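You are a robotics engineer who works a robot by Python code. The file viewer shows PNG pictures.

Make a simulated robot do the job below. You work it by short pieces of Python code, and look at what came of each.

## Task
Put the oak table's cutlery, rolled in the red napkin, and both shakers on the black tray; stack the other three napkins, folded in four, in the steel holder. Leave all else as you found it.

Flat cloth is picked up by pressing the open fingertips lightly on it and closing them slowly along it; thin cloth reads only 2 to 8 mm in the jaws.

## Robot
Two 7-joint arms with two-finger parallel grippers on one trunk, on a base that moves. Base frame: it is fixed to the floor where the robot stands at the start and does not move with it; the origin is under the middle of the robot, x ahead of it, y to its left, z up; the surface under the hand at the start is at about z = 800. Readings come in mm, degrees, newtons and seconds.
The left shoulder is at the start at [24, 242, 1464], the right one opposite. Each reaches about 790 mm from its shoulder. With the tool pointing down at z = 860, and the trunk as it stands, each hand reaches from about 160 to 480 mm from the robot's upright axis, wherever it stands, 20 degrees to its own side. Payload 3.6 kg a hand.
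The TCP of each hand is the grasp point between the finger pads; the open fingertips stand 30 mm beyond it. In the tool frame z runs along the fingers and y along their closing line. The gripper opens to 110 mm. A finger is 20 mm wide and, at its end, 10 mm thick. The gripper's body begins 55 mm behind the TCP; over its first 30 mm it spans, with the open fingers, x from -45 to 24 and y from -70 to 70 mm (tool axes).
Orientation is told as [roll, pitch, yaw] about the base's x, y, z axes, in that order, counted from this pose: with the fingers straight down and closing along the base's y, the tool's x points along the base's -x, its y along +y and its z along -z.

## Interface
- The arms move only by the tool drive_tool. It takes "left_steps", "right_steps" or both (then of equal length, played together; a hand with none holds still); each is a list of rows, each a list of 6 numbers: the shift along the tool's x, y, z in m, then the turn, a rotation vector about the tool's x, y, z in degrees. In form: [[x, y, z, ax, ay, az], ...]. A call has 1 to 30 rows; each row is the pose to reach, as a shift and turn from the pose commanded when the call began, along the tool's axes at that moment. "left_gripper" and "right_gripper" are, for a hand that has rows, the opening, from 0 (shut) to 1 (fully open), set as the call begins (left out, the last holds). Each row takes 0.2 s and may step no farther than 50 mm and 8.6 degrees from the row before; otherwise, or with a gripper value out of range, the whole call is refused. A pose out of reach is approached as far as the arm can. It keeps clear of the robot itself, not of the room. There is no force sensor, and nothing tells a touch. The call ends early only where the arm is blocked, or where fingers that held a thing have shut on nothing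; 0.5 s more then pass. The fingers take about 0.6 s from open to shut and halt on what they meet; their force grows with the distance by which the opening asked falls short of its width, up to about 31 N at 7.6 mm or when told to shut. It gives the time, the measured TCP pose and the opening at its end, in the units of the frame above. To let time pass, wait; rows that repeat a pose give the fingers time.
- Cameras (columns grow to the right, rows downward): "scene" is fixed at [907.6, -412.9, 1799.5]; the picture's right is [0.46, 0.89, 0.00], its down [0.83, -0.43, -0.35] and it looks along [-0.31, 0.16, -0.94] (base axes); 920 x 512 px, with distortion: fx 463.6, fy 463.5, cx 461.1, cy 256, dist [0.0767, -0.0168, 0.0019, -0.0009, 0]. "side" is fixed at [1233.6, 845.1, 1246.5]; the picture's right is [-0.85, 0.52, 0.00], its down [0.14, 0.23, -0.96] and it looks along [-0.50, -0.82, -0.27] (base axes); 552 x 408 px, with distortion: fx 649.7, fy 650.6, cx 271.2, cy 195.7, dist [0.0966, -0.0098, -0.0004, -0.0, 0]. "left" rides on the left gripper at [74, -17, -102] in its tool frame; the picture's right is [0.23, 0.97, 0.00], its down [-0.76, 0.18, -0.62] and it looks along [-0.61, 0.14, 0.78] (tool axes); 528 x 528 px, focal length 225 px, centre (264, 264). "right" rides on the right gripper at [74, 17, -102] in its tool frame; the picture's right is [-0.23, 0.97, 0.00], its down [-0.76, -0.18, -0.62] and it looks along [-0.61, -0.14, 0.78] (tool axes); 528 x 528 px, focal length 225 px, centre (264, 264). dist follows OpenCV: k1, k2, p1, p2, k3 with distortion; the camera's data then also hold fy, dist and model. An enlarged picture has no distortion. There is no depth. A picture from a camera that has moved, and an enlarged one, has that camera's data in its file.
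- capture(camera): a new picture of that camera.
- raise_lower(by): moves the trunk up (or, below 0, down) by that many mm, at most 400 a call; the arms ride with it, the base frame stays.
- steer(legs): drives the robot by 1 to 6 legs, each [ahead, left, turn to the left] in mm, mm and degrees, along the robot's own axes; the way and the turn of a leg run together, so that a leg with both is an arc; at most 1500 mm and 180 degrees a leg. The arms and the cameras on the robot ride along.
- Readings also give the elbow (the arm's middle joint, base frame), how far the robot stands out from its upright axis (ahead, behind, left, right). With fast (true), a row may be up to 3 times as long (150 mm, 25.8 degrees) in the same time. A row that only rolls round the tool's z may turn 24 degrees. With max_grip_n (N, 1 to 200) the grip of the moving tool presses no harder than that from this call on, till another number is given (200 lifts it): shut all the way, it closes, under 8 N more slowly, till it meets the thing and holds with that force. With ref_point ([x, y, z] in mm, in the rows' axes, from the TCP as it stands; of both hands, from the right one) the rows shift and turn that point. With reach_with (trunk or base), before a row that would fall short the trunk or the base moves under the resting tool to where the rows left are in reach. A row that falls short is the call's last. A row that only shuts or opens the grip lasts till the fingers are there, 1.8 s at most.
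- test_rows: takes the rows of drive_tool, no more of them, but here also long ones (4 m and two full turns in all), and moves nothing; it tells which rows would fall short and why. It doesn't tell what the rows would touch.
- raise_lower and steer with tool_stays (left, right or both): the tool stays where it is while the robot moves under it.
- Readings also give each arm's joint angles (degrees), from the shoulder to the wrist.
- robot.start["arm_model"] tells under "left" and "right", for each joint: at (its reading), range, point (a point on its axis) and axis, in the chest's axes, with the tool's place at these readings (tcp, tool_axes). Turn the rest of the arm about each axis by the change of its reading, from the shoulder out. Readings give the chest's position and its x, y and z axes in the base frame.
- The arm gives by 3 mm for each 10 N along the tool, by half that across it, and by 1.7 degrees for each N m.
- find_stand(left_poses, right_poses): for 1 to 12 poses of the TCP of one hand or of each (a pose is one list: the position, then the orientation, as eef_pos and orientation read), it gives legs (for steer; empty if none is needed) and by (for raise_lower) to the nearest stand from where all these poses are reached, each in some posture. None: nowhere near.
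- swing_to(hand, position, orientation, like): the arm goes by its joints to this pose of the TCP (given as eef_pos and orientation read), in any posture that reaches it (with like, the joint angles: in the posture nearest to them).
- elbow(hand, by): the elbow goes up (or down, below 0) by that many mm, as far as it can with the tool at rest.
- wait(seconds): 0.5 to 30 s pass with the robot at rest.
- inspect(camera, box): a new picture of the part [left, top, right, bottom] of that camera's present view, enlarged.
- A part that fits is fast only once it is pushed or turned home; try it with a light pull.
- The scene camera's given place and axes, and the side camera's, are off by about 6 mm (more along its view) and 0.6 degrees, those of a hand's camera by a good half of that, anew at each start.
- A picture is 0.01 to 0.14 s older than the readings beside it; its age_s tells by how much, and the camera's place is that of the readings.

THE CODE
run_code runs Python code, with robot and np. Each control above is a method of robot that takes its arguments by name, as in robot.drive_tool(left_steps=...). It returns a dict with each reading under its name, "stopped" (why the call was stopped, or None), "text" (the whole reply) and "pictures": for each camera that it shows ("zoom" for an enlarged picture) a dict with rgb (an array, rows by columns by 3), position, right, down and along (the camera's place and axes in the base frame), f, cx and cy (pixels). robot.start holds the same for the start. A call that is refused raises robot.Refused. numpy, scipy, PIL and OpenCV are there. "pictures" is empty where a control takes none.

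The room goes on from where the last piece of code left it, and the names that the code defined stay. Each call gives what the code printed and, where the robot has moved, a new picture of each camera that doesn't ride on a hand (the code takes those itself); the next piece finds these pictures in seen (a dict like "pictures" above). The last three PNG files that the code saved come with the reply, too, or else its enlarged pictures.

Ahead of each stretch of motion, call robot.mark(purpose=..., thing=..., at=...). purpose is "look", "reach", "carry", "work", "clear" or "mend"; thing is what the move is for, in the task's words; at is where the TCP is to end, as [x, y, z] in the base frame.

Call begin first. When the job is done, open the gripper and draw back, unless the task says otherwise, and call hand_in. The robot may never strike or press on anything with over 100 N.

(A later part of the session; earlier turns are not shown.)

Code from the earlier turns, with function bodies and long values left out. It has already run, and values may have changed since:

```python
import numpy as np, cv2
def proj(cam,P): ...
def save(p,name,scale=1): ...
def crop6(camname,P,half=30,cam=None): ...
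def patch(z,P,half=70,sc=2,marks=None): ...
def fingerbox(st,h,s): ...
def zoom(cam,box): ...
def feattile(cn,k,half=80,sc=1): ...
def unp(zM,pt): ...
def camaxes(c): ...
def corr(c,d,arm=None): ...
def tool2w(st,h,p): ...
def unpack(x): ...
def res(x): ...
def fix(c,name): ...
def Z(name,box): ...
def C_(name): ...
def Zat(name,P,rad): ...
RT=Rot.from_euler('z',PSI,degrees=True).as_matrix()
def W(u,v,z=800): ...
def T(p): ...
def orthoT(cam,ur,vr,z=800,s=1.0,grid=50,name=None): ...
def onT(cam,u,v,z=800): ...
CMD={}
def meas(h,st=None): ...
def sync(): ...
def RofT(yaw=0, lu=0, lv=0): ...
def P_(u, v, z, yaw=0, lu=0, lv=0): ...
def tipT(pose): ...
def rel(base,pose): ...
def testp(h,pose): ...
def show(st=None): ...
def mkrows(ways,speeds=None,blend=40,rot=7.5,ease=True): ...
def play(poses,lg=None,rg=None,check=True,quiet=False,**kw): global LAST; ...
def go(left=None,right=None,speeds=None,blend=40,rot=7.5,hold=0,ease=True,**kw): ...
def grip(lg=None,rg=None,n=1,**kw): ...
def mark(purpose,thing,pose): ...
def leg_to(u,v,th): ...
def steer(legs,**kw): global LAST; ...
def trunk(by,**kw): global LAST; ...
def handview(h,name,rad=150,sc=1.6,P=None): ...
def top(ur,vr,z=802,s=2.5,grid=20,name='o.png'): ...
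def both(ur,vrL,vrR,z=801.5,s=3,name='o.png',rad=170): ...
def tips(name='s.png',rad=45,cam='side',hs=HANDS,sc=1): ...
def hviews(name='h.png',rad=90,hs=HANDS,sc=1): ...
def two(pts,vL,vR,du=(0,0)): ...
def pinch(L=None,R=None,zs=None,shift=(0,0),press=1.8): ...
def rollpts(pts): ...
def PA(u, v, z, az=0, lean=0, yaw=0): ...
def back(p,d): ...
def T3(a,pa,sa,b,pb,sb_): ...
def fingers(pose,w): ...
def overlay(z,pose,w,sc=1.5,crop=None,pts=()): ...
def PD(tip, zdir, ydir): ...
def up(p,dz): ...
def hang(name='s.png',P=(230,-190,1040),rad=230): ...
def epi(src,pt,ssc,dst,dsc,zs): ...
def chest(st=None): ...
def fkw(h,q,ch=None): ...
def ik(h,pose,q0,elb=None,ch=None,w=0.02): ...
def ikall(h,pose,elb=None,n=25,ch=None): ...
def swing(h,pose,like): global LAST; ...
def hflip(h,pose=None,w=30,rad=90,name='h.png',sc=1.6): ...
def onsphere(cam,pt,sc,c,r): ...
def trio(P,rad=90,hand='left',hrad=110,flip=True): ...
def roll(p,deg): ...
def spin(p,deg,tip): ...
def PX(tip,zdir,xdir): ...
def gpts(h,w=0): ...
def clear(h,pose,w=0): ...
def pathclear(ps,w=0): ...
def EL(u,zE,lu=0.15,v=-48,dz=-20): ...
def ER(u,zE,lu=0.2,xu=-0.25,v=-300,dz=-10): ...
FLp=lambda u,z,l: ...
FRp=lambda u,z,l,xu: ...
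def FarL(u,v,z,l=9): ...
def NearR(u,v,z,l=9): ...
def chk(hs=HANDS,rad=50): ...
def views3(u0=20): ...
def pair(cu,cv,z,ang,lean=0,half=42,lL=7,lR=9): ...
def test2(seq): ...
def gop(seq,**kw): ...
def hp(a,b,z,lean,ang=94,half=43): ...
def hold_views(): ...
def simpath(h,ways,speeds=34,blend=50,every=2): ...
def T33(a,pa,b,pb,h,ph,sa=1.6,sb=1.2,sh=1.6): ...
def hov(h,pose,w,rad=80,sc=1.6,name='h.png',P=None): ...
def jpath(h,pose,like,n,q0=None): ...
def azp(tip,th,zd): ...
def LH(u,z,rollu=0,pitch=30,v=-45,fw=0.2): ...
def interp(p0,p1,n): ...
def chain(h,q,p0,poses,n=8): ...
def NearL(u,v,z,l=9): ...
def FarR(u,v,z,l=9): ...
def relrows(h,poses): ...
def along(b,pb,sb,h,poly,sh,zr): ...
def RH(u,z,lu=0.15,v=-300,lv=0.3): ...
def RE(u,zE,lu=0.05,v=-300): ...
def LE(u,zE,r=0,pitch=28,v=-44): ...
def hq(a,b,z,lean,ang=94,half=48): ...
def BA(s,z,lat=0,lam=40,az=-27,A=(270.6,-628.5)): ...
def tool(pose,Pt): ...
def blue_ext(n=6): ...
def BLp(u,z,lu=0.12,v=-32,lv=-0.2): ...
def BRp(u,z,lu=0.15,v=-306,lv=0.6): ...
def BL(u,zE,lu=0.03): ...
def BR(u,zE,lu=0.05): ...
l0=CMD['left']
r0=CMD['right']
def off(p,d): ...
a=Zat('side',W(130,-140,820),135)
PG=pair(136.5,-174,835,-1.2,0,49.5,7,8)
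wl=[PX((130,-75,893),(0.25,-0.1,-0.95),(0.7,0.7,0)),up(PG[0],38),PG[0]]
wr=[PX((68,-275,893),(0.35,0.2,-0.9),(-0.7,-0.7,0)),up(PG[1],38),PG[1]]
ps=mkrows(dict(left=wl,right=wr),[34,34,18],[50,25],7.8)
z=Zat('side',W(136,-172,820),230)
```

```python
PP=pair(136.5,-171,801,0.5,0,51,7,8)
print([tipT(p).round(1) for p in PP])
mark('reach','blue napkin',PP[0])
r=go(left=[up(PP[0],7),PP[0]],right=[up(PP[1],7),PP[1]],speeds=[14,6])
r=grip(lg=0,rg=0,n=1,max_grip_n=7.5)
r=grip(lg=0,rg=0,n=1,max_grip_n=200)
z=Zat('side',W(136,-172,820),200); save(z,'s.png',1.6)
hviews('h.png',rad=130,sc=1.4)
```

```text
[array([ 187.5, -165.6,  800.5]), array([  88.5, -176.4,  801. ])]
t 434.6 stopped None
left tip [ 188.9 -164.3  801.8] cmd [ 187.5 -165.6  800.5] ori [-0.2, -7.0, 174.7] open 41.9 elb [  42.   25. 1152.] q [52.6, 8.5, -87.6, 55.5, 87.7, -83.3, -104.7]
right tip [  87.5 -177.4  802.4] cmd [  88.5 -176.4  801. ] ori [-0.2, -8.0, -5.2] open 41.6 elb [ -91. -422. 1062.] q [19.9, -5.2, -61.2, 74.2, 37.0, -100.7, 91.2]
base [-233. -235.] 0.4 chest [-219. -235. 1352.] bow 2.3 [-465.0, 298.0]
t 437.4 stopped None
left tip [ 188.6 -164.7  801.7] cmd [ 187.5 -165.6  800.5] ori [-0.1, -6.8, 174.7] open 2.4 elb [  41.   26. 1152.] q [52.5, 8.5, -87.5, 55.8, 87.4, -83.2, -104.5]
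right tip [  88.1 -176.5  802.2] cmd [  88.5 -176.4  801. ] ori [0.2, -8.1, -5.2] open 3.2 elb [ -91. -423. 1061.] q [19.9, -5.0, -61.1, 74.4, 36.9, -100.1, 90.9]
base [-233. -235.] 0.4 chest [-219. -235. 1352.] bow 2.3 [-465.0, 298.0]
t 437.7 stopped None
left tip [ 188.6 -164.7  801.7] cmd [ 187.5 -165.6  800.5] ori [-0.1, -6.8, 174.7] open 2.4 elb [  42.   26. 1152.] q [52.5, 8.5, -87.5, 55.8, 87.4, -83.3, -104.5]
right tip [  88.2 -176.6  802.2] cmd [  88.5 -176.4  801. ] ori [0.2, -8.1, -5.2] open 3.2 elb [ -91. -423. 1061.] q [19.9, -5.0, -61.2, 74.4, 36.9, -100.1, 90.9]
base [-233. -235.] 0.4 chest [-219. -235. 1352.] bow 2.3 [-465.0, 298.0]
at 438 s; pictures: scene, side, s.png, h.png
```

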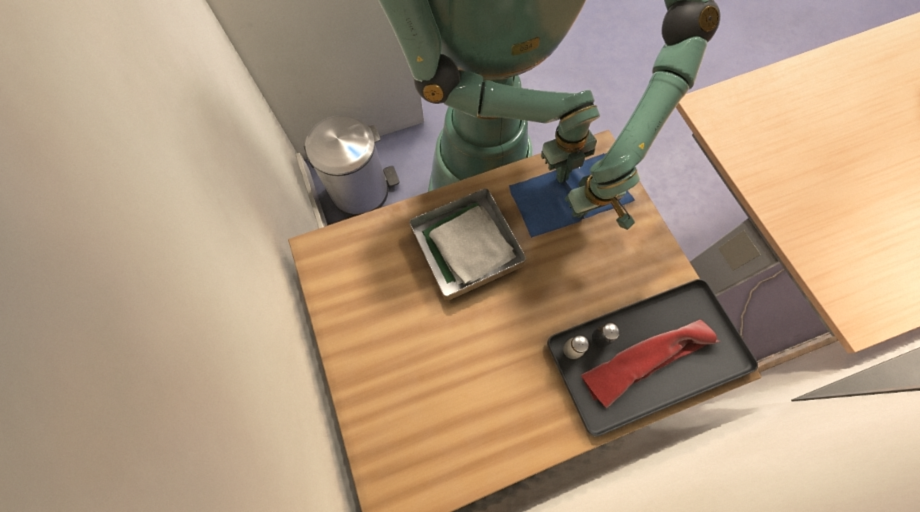

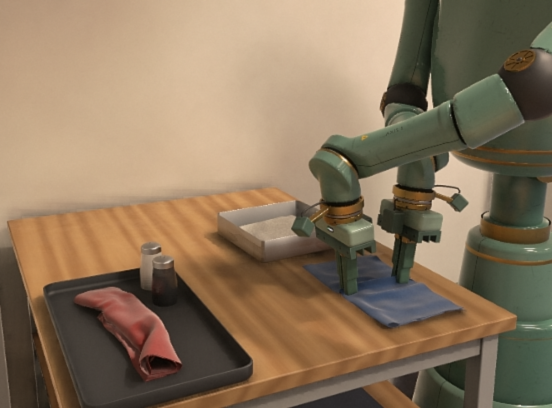

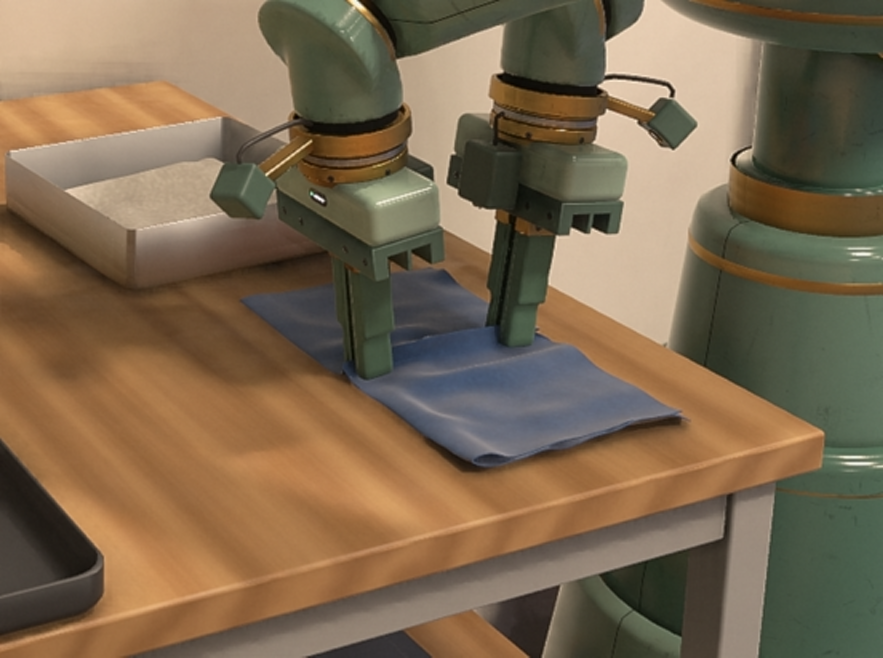

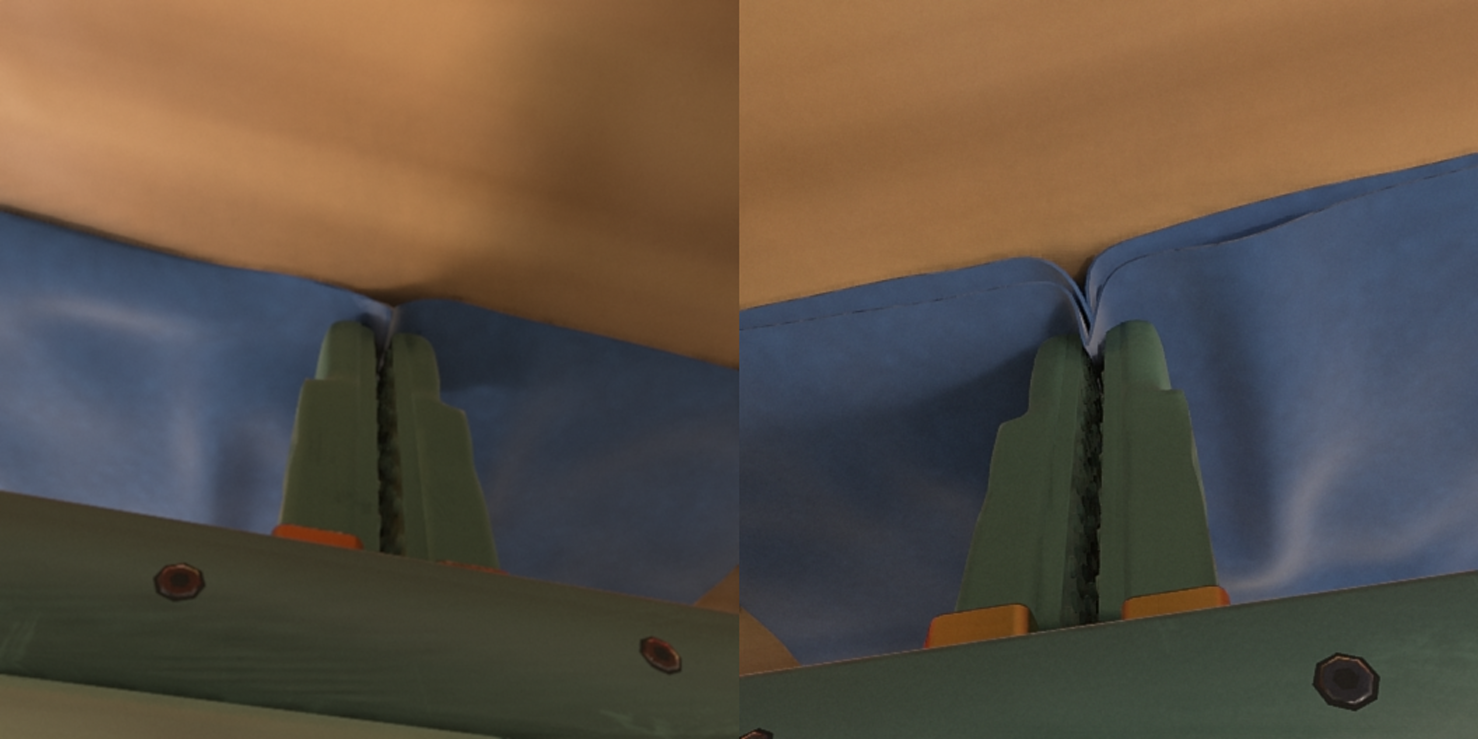

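```python
h=50; b=3
seqA=[(136.5,-171,860,0.5,0,50.5,7,8),(142,-180,968,5,0,h,7,8)]
seqB=[(205,-275,1003,42,8,h,7,8),hq(122,b,1003,26,90,h),hq(130,b,978,28,94,h)]
seqC=[hq(126,b,952,28,94,h),hq(55,b,930,28,94,h),hq(-22,b,887,28,94,h),hq(-56,b,835,28,94,h)]
print(test2(seqA+seqB+seqC))
```

```text
every row is in reach
at 438 s; pictures: scene, side
```

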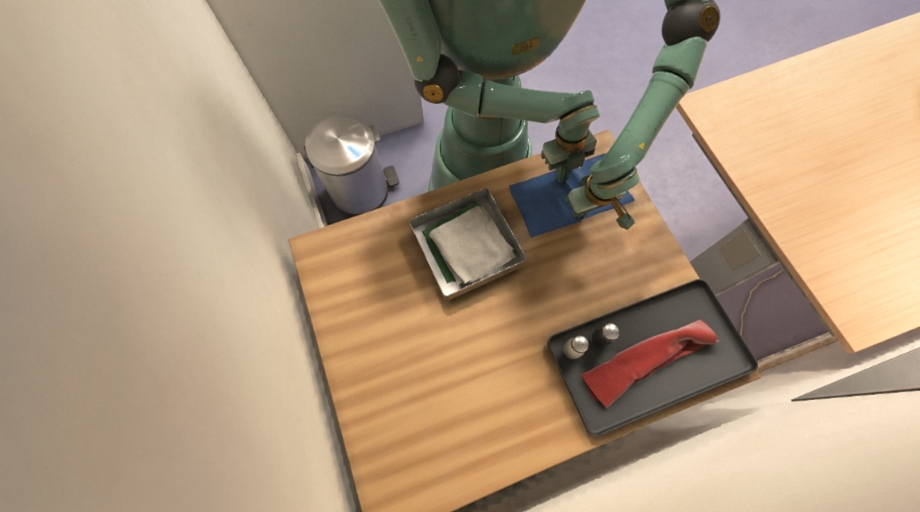

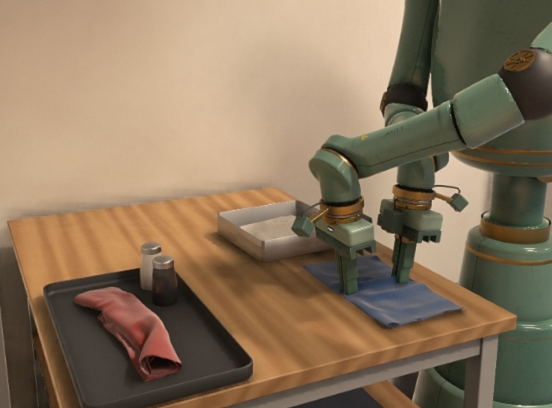

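```python
mark('work','blue napkin',pair(*seqA[-1])[0])
r=gop(seqA,speeds=[18,26])
z=Zat('side',W(142,-180,890),170); save(z,'s.png',1.6)
hviews('h.png',rad=150,sc=1.4)
z=Zat('scene',W(142,-180,880),170); save(z,'o.png',1.2)
```

```text
t 440.6 stopped None
left tip [ 192.2 -169.5  966.8] cmd [ 191.8 -170.6  967.5] ori [0.2, -7.0, 178.8] open 2.4 elb [  78.   83. 1227.] q [68.0, 19.1, -86.1, 85.0, 106.7, -104.0, -77.2]
right tip [  93.8 -189.8  967.3] cmd [  95.2 -189.4  968. ] ori [0.1, -8.2, -0.9] open 3.0 elb [ -77. -419. 1068.] q [22.3, -6.4, -53.2, 103.2, 71.0, -152.8, 115.7]
base [-233. -235.] 0.4 chest [-218. -234. 1351.] bow 2.3 [-465.0, 298.0]
at 442 s; pictures: scene, side, s.png, h.png, o.png
```

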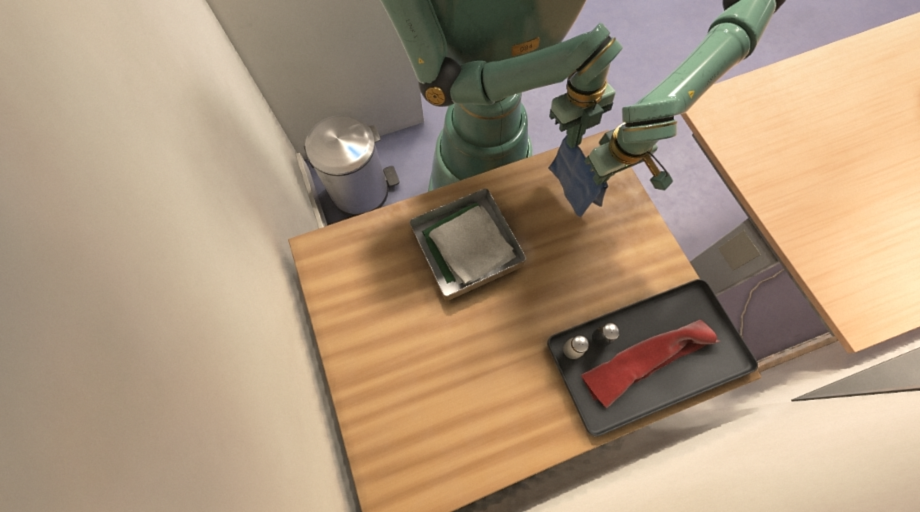

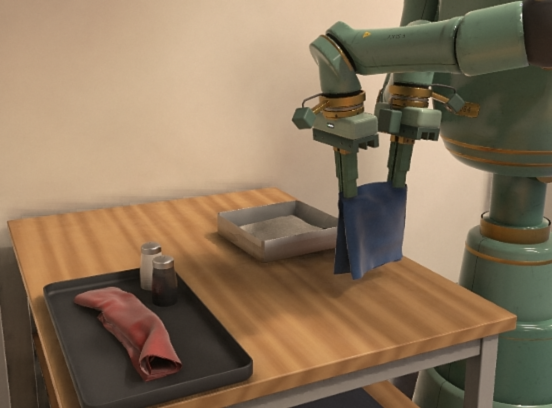

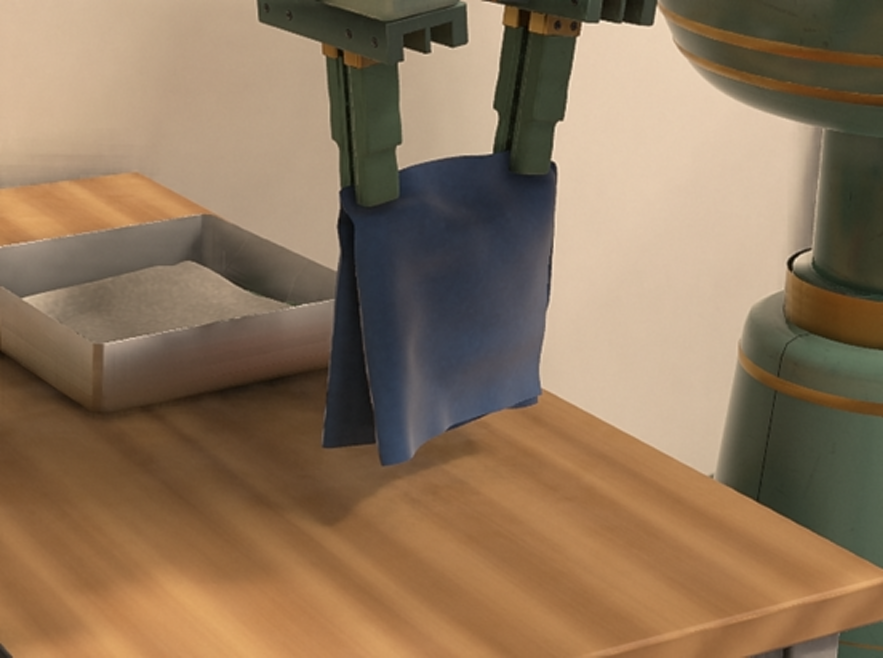

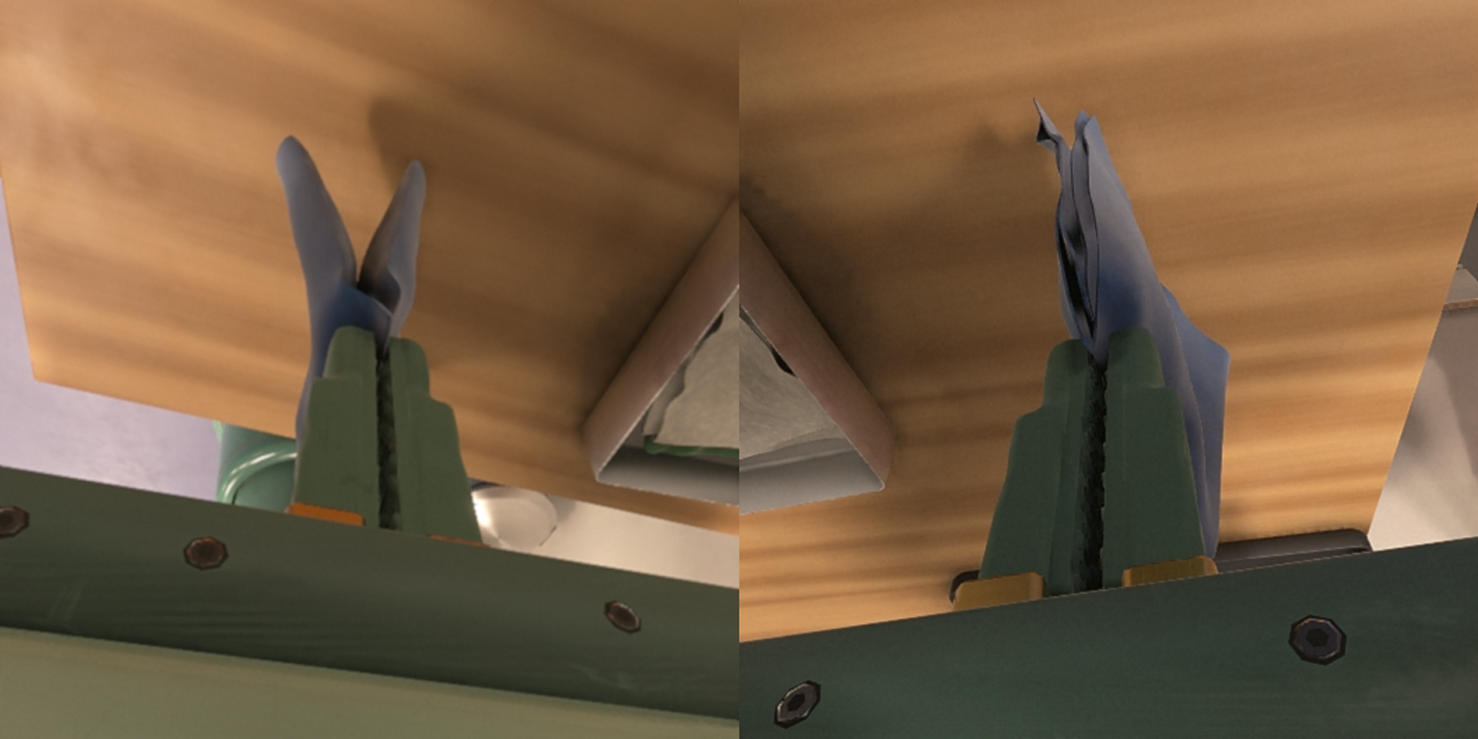

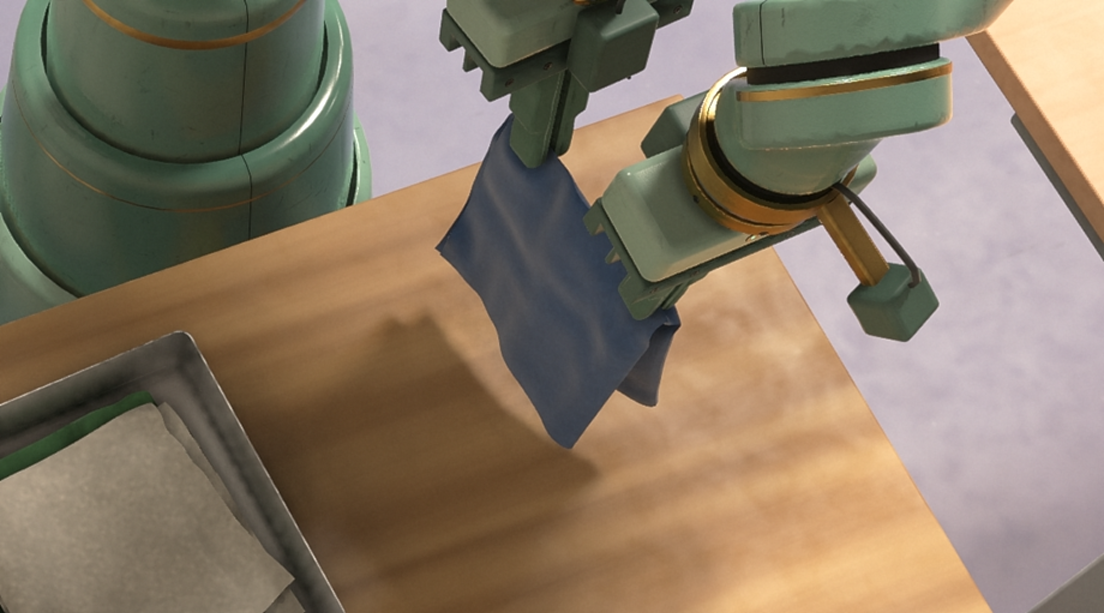

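```python
P=[pair(*a) for a in seqB]
ps=mkrows({'left':[p[0] for p in P],'right':[p[1] for p in P]},[36,36,18],40,6.8,True)
print(len(ps['left'])); pathclear(ps)
t=robot.test_rows(left_steps=[rel(CMD['left'],p) for p in ps['left']],right_steps=[rel(CMD['right'],p) for p in ps['right']])['text']; print(t)
if 'every row is in reach' in t:
    mark('carry','blue napkin',P[-1][0])
    r=play(ps)
    z=Zat('side',W(290,-450,900),170); save(z,'s.png',1.6)
    hviews('h.png',rad=170,sc=1.3)
    z=Zat('scene',W(250,-450,880),190); save(z,'o.png',1.2)
```

```text
16
left {'table': 219, 'holder': 129, 'shakers': 183, 'wall': 428, 'tip': np.float64(169.9)}
right {'table': 220, 'holder': 130, 'shakers': 225, 'wall': 225, 'tip': np.float64(170.2)}
every row is in reach
t 445.5 stopped None
left tip [ 294.7 -388.4  977.3] cmd [ 294.  -389.3  977.5] ori [28.5, -7.1, -95.7] open 2.4 elb [  64. -110. 1230.] q [67.6, -17.0, -90.9, 50.1, 62.6, -77.0, 10.9]
right tip [ 304.2 -498.8  976.8] cmd [ 304. -499.  978.] ori [-28.0, -6.3, 91.5] open 3.0 elb [ -50. -673. 1158.] q [34.3, 42.5, -40.0, 96.2, 67.4, -80.8, -38.3]
base [-233. -235.] 0.4 chest [-218. -235. 1352.] bow 2.3 [-465.0, 298.0]
at 447 s; pictures: scene, side, s.png, h.png, o.png
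```

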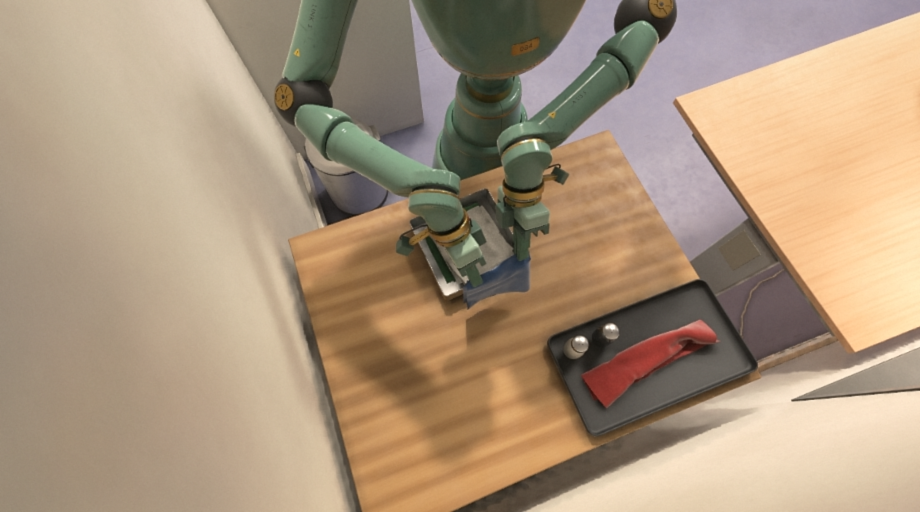

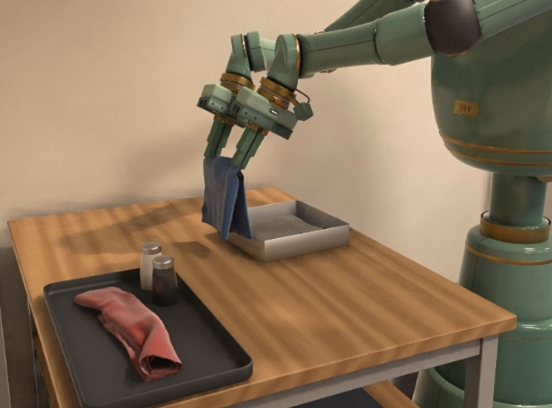

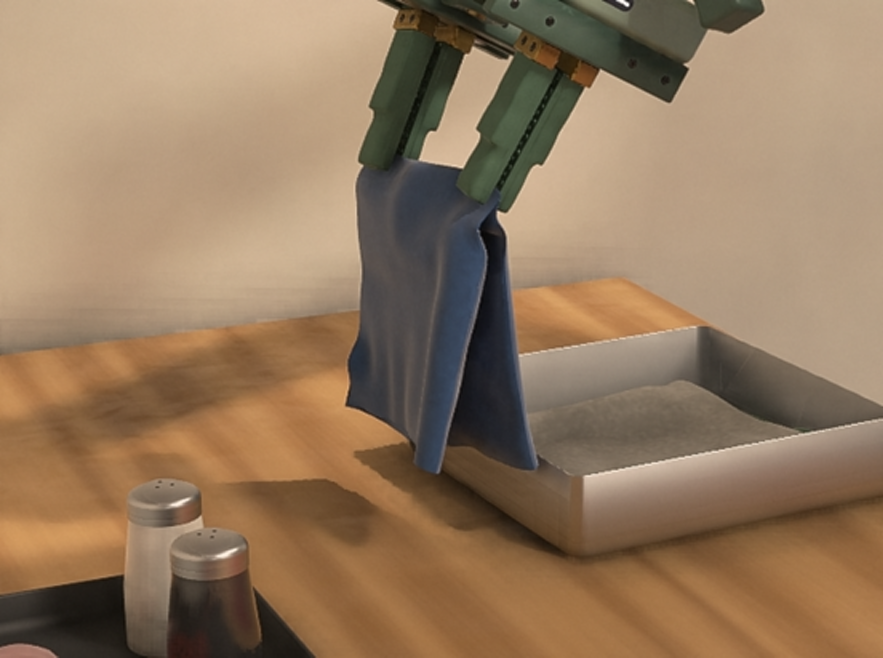

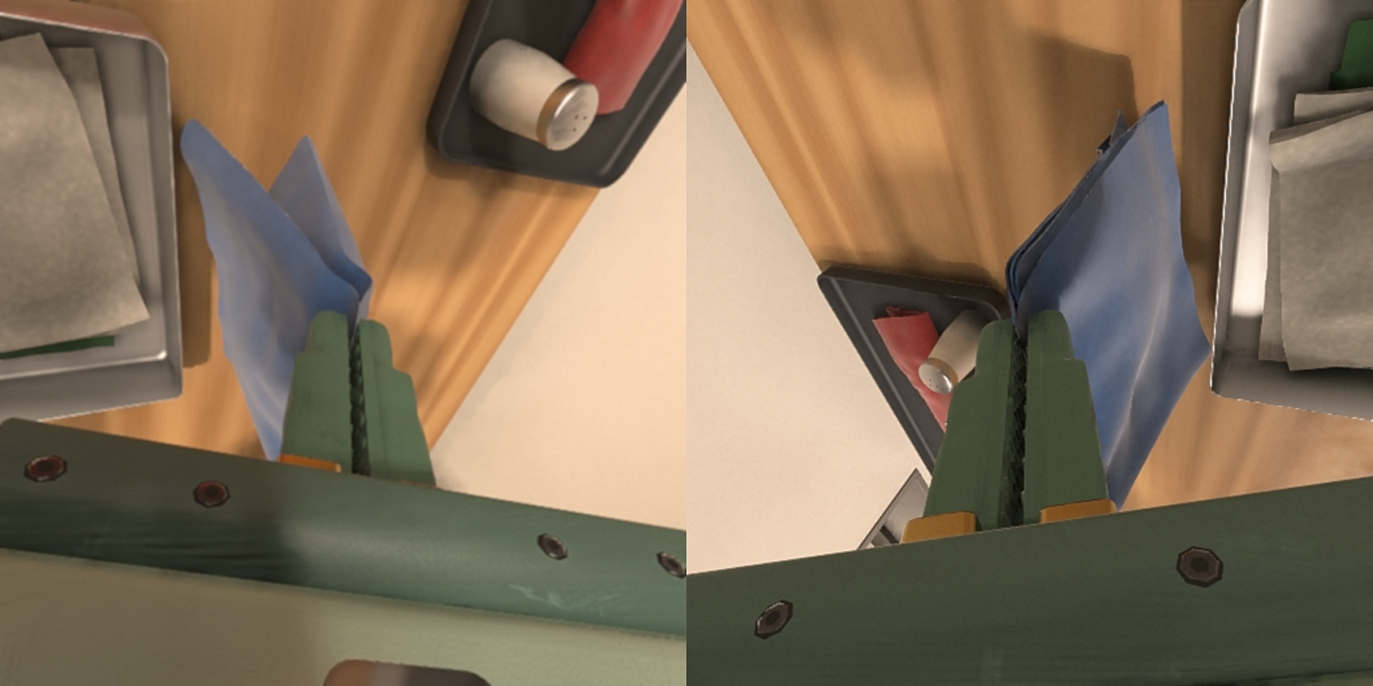

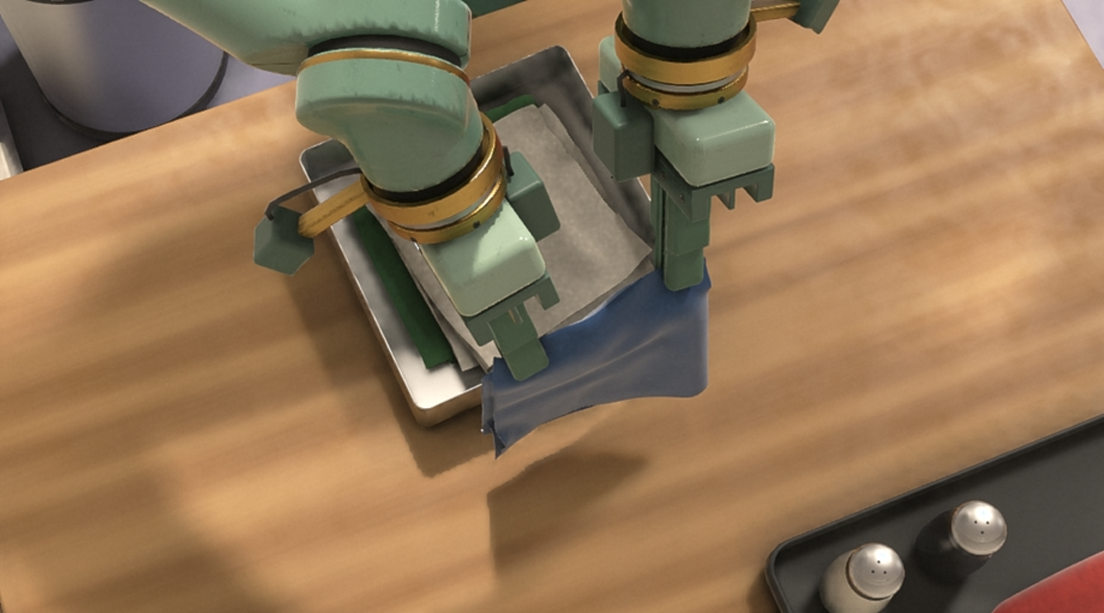

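```python
zs=Zat('side',W(290,-450,900),170)
cl=C_('left'); 
m=meas('left');u,v=proj(cl,m[0]+30*m[1][:,2]); zl=Z('left',[u-170,v-170,u+170,v+170])
cr=C_('right'); m=meas('right');u,v=proj(cr,m[0]+30*m[1][:,2]); zr=Z('right',[u-170,v-170,u+170,v+170])
zo=Zat('scene',W(250,-450,880),190)
def ray_(c,u,v):
    d=np.array(c['along'])+(u-c['cx'])/c['f']*np.array(c['right'])+(v-c['cy'])/c['f']*np.array(c['down']); return np.array(c['position'],float),d/np.linalg.norm(d)
def tri_(rs):
    A=sum(np.eye(3)-np.outer(d,d) for p,d in rs); b_=sum((np.eye(3)-np.outer(d,d))@p for p,d in rs)
    X=np.linalg.solve(A,b_); return X,[round(float(np.linalg.norm(np.cross(X-p,d))),1) for p,d in rs]
def H_(X):
    t=T(X); c,s=np.cos(np.radians(3.9)),np.sin(np.radians(3.9)); d=t[:2]-[168,-456]
    return np.array([d[0]*c+d[1]*s,-d[0]*s+d[1]*c,t[2]]).round(1)
for nm,rs in dict(nearL=[ray_(zs,535/1.6,469/1.6),ray_(zl,190/1.3,120/1.3),ray_(zr,(1210-686)/1.3,350/1.3)],
                  farL=[ray_(zs,430/1.6,472/1.6),ray_(zl,306/1.3,137/1.3),ray_(zo,700/1.2,395/1.2)],
                  farR=[ray_(zs,347/1.6,405/1.6),ray_(zr,(1120-686)/1.3,112/1.3),ray_(zo,497/1.2,457/1.2)],
                  rimFL=[ray_(zs,578/1.6,477/1.6),ray_(zl,160/1.3,42/1.3)]).items():
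    X,e=tri_(rs); print(nm,H_(X),e)
```

```text
nearL [109.7  71.5 837.5] [5.9, 9.4, 8.8]
farL [166.5  71.8 849.5] [2.6, 8.0, 7.5]
farR [146.8 -70.6 843.1] [0.4, 3.5, 3.7]
rimFL [102.7 106.1 848.8] [0.6, 0.6]
at 447 s; pictures: 1007_zoom.png, 1009_zoom.png, 1010_zoom.png
```

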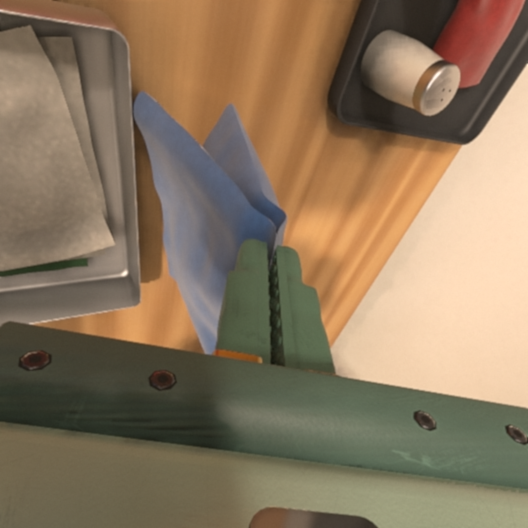

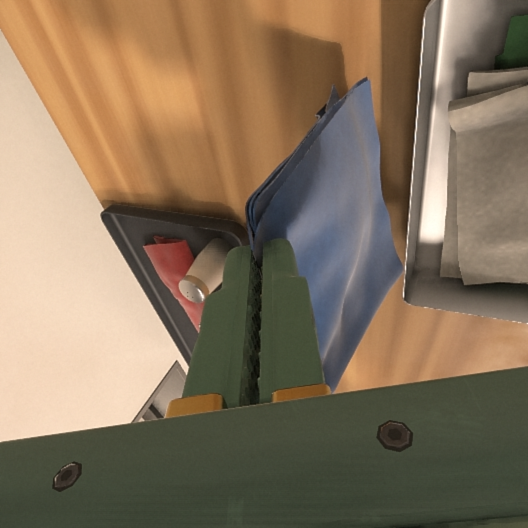

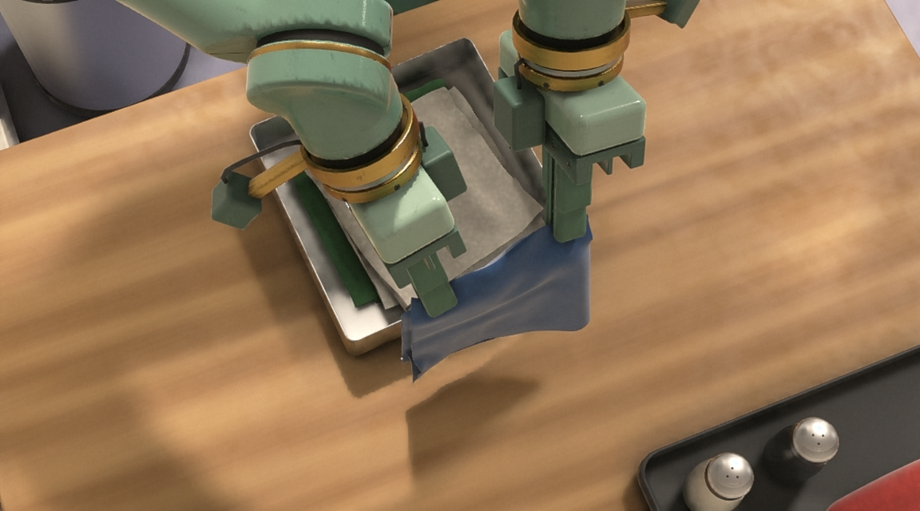

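```python
seqC=[hq(128,b,953,28,94,h),hq(55,b,930,28,94,h),hq(-22,b,887,28,94,h),hq(-58,b,836,28,94,h)]
P=[pair(*a) for a in seqC]
ps=mkrows({'left':[p[0] for p in P],'right':[p[1] for p in P]},[18,22,20,15],[14,30,30],7.5,True)
print(len(ps['left'])); pathclear(ps)
t=robot.test_rows(left_steps=[rel(CMD['left'],p) for p in ps['left']],right_steps=[rel(CMD['right'],p) for p in ps['right']])['text']; print(t)
if 'every row is in reach' in t and min(clear(hh,p)['holder'] for hh in ps for p in ps[hh])>5:
    mark('carry','blue napkin',P[-1][0])
    r=play(ps)
    hold_views()
```

```text
15
left {'table': 77, 'holder': 17, 'shakers': 177, 'wall': 415, 'tip': np.float64(30.9)}
right {'table': 78, 'holder': 19, 'shakers': 220, 'wall': 212, 'tip': np.float64(31.6)}
every row is in reach
t 450.4 stopped None
left tip [ 107.2 -401.   834.5] cmd [ 106.4 -402.1  835.5] ori [28.4, -6.7, -96.0] open 2.2 elb [   6. -117. 1150.] q [50.2, -18.4, -112.9, 62.9, 47.1, -80.4, 42.7]
right tip [ 115.8 -512.6  835.6] cmd [ 116.4 -511.8  836. ] ori [-28.0, -6.2, 91.7] open 3.0 elb [-189. -713. 1147.] q [-1.7, 52.9, -40.5, 109.8, 34.4, -52.7, -30.5]
base [-233. -235.] 0.4 chest [-219. -235. 1352.] bow 2.3 [-465.0, 298.0]
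at 450 s; pictures: scene, side, s.png, h.png, o.png
```

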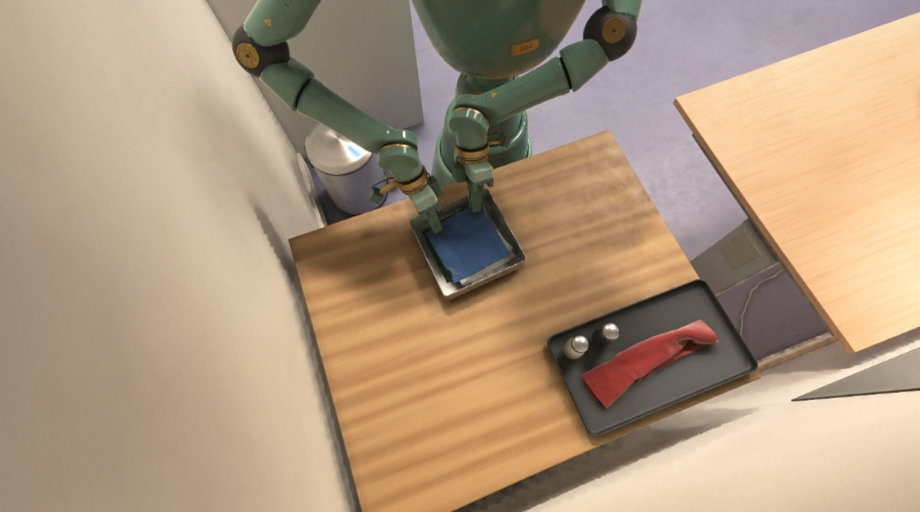

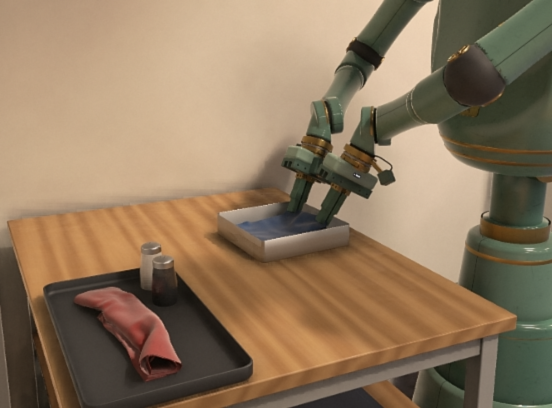

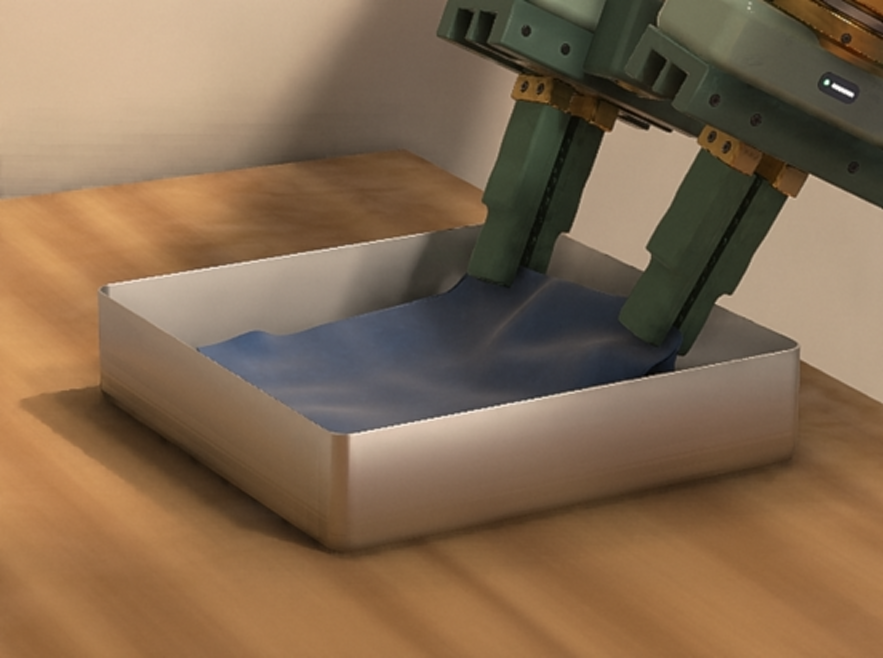

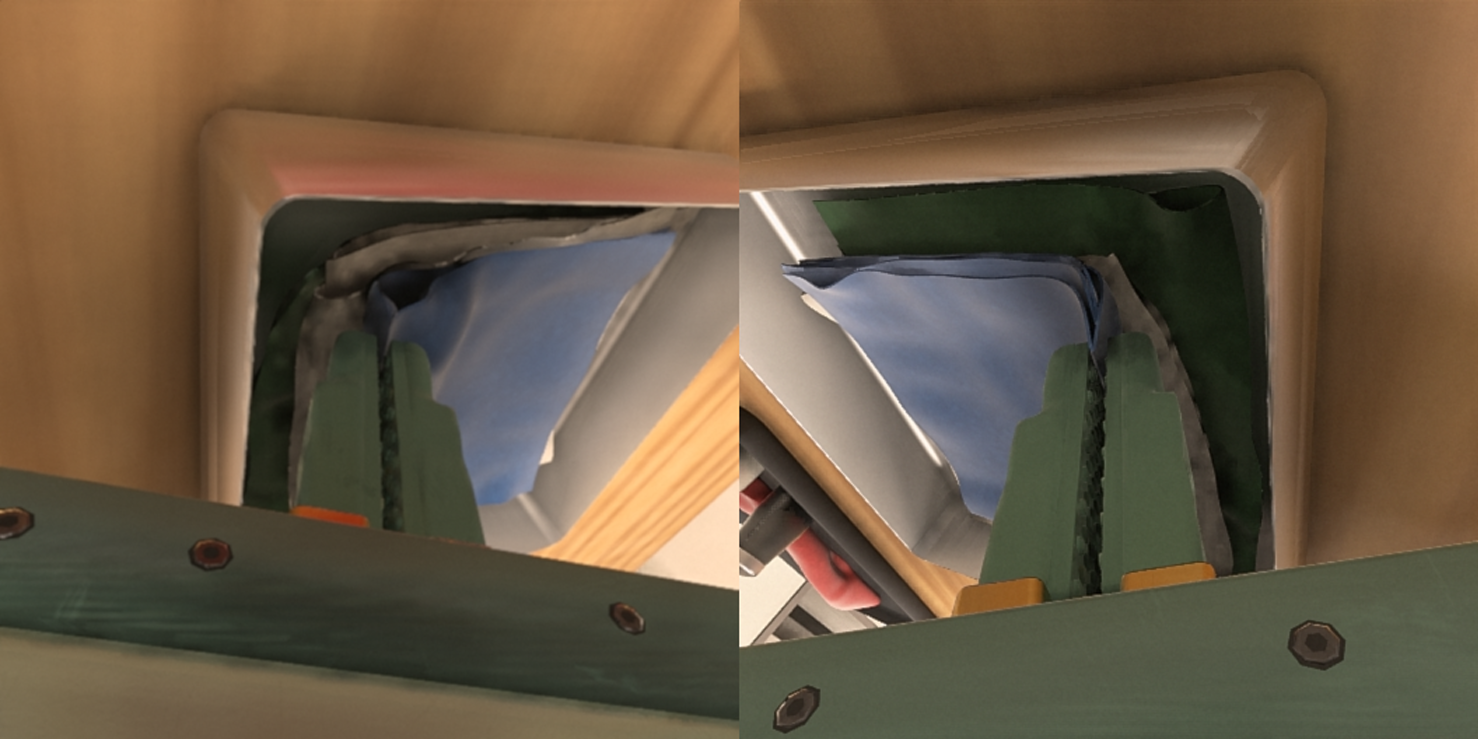

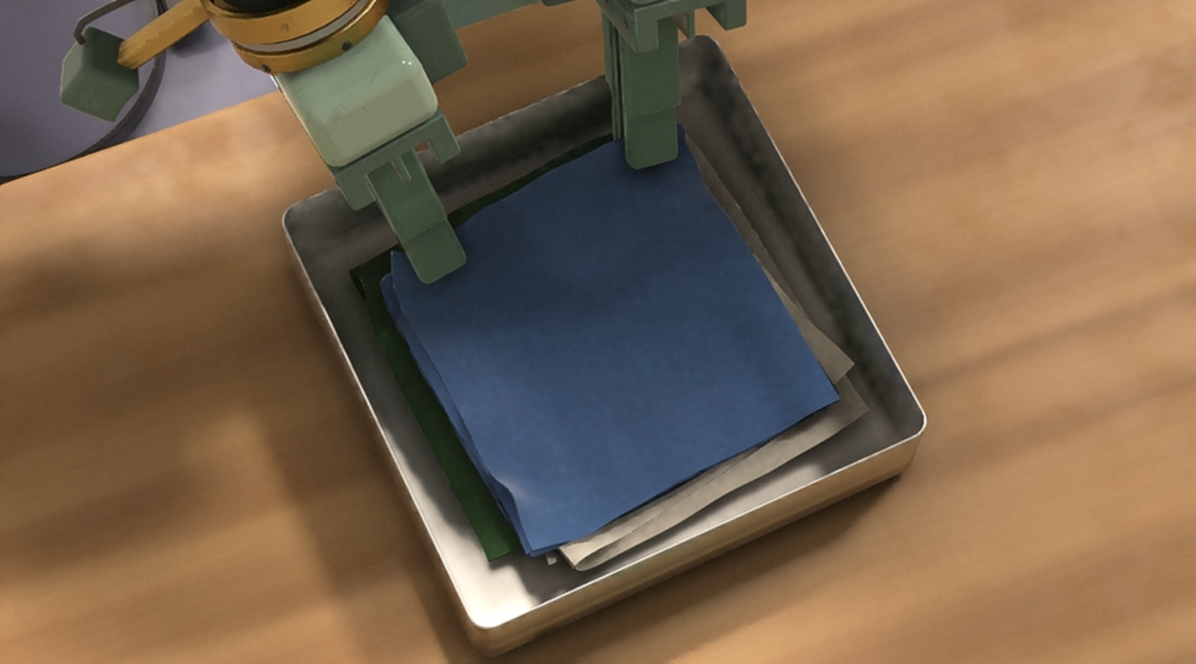

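```python
seqD=[hq(-65,b,851,27,94,h),hq(-71,b,895,24,94,h)]
P=[pair(*a) for a in seqD]
ps=mkrows({'left':[p[0] for p in P],'right':[p[1] for p in P]},[10,20],20,7.5,True)
pathclear(ps,15)
mark('clear','blue napkin',P[-1][0])
r=grip(lg=15,rg=15)
r=play(ps)
hold_views()
```

```text
left {'table': 81, 'holder': 9, 'shakers': 335, 'wall': 415, 'tip': np.float64(31.5)}
right {'table': 82, 'holder': 12, 'shakers': 360, 'wall': 212, 'tip': np.float64(32.2)}
t 455.6 stopped None
left tip [ 107.4 -401.2  835. ] cmd [ 106.4 -402.1  835.5] ori [28.2, -7.2, -95.9] open 15.4 elb [   8. -114. 1150.] q [50.4, -18.1, -112.8, 63.3, 47.0, -80.0, 42.7]
right tip [ 116.1 -512.8  835.2] cmd [ 116.4 -511.8  836. ] ori [-28.0, -6.2, 91.7] open 14.9 elb [-189. -713. 1147.] q [-1.7, 52.9, -40.6, 109.7, 34.4, -52.6, -30.6]
base [-233. -235.] 0.4 chest [-219. -235. 1352.] bow 2.3 [-465.0, 298.0]
t 457.1 stopped None
left tip [  93.8 -401.6  894.5] cmd [  93.5 -403.   894.5] ori [24.5, -7.2, -95.5] open 15.1 elb [  29.  -98. 1165.] q [54.6, -14.6, -105.5, 77.5, 56.9, -93.4, 45.5]
right tip [ 102.7 -513.7  894.9] cmd [ 103.4 -512.7  895. ] ori [-23.9, -6.3, 91.2] open 14.9 elb [-184. -738. 1179.] q [-1.0, 60.1, -37.6, 122.3, 46.5, -65.6, -24.7]
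base [-233. -235.] 0.4 chest [-219. -235. 1352.] bow 2.3 [-465.0, 298.0]
at 457 s; pictures: scene, side, s.png, h.png, o.png
```

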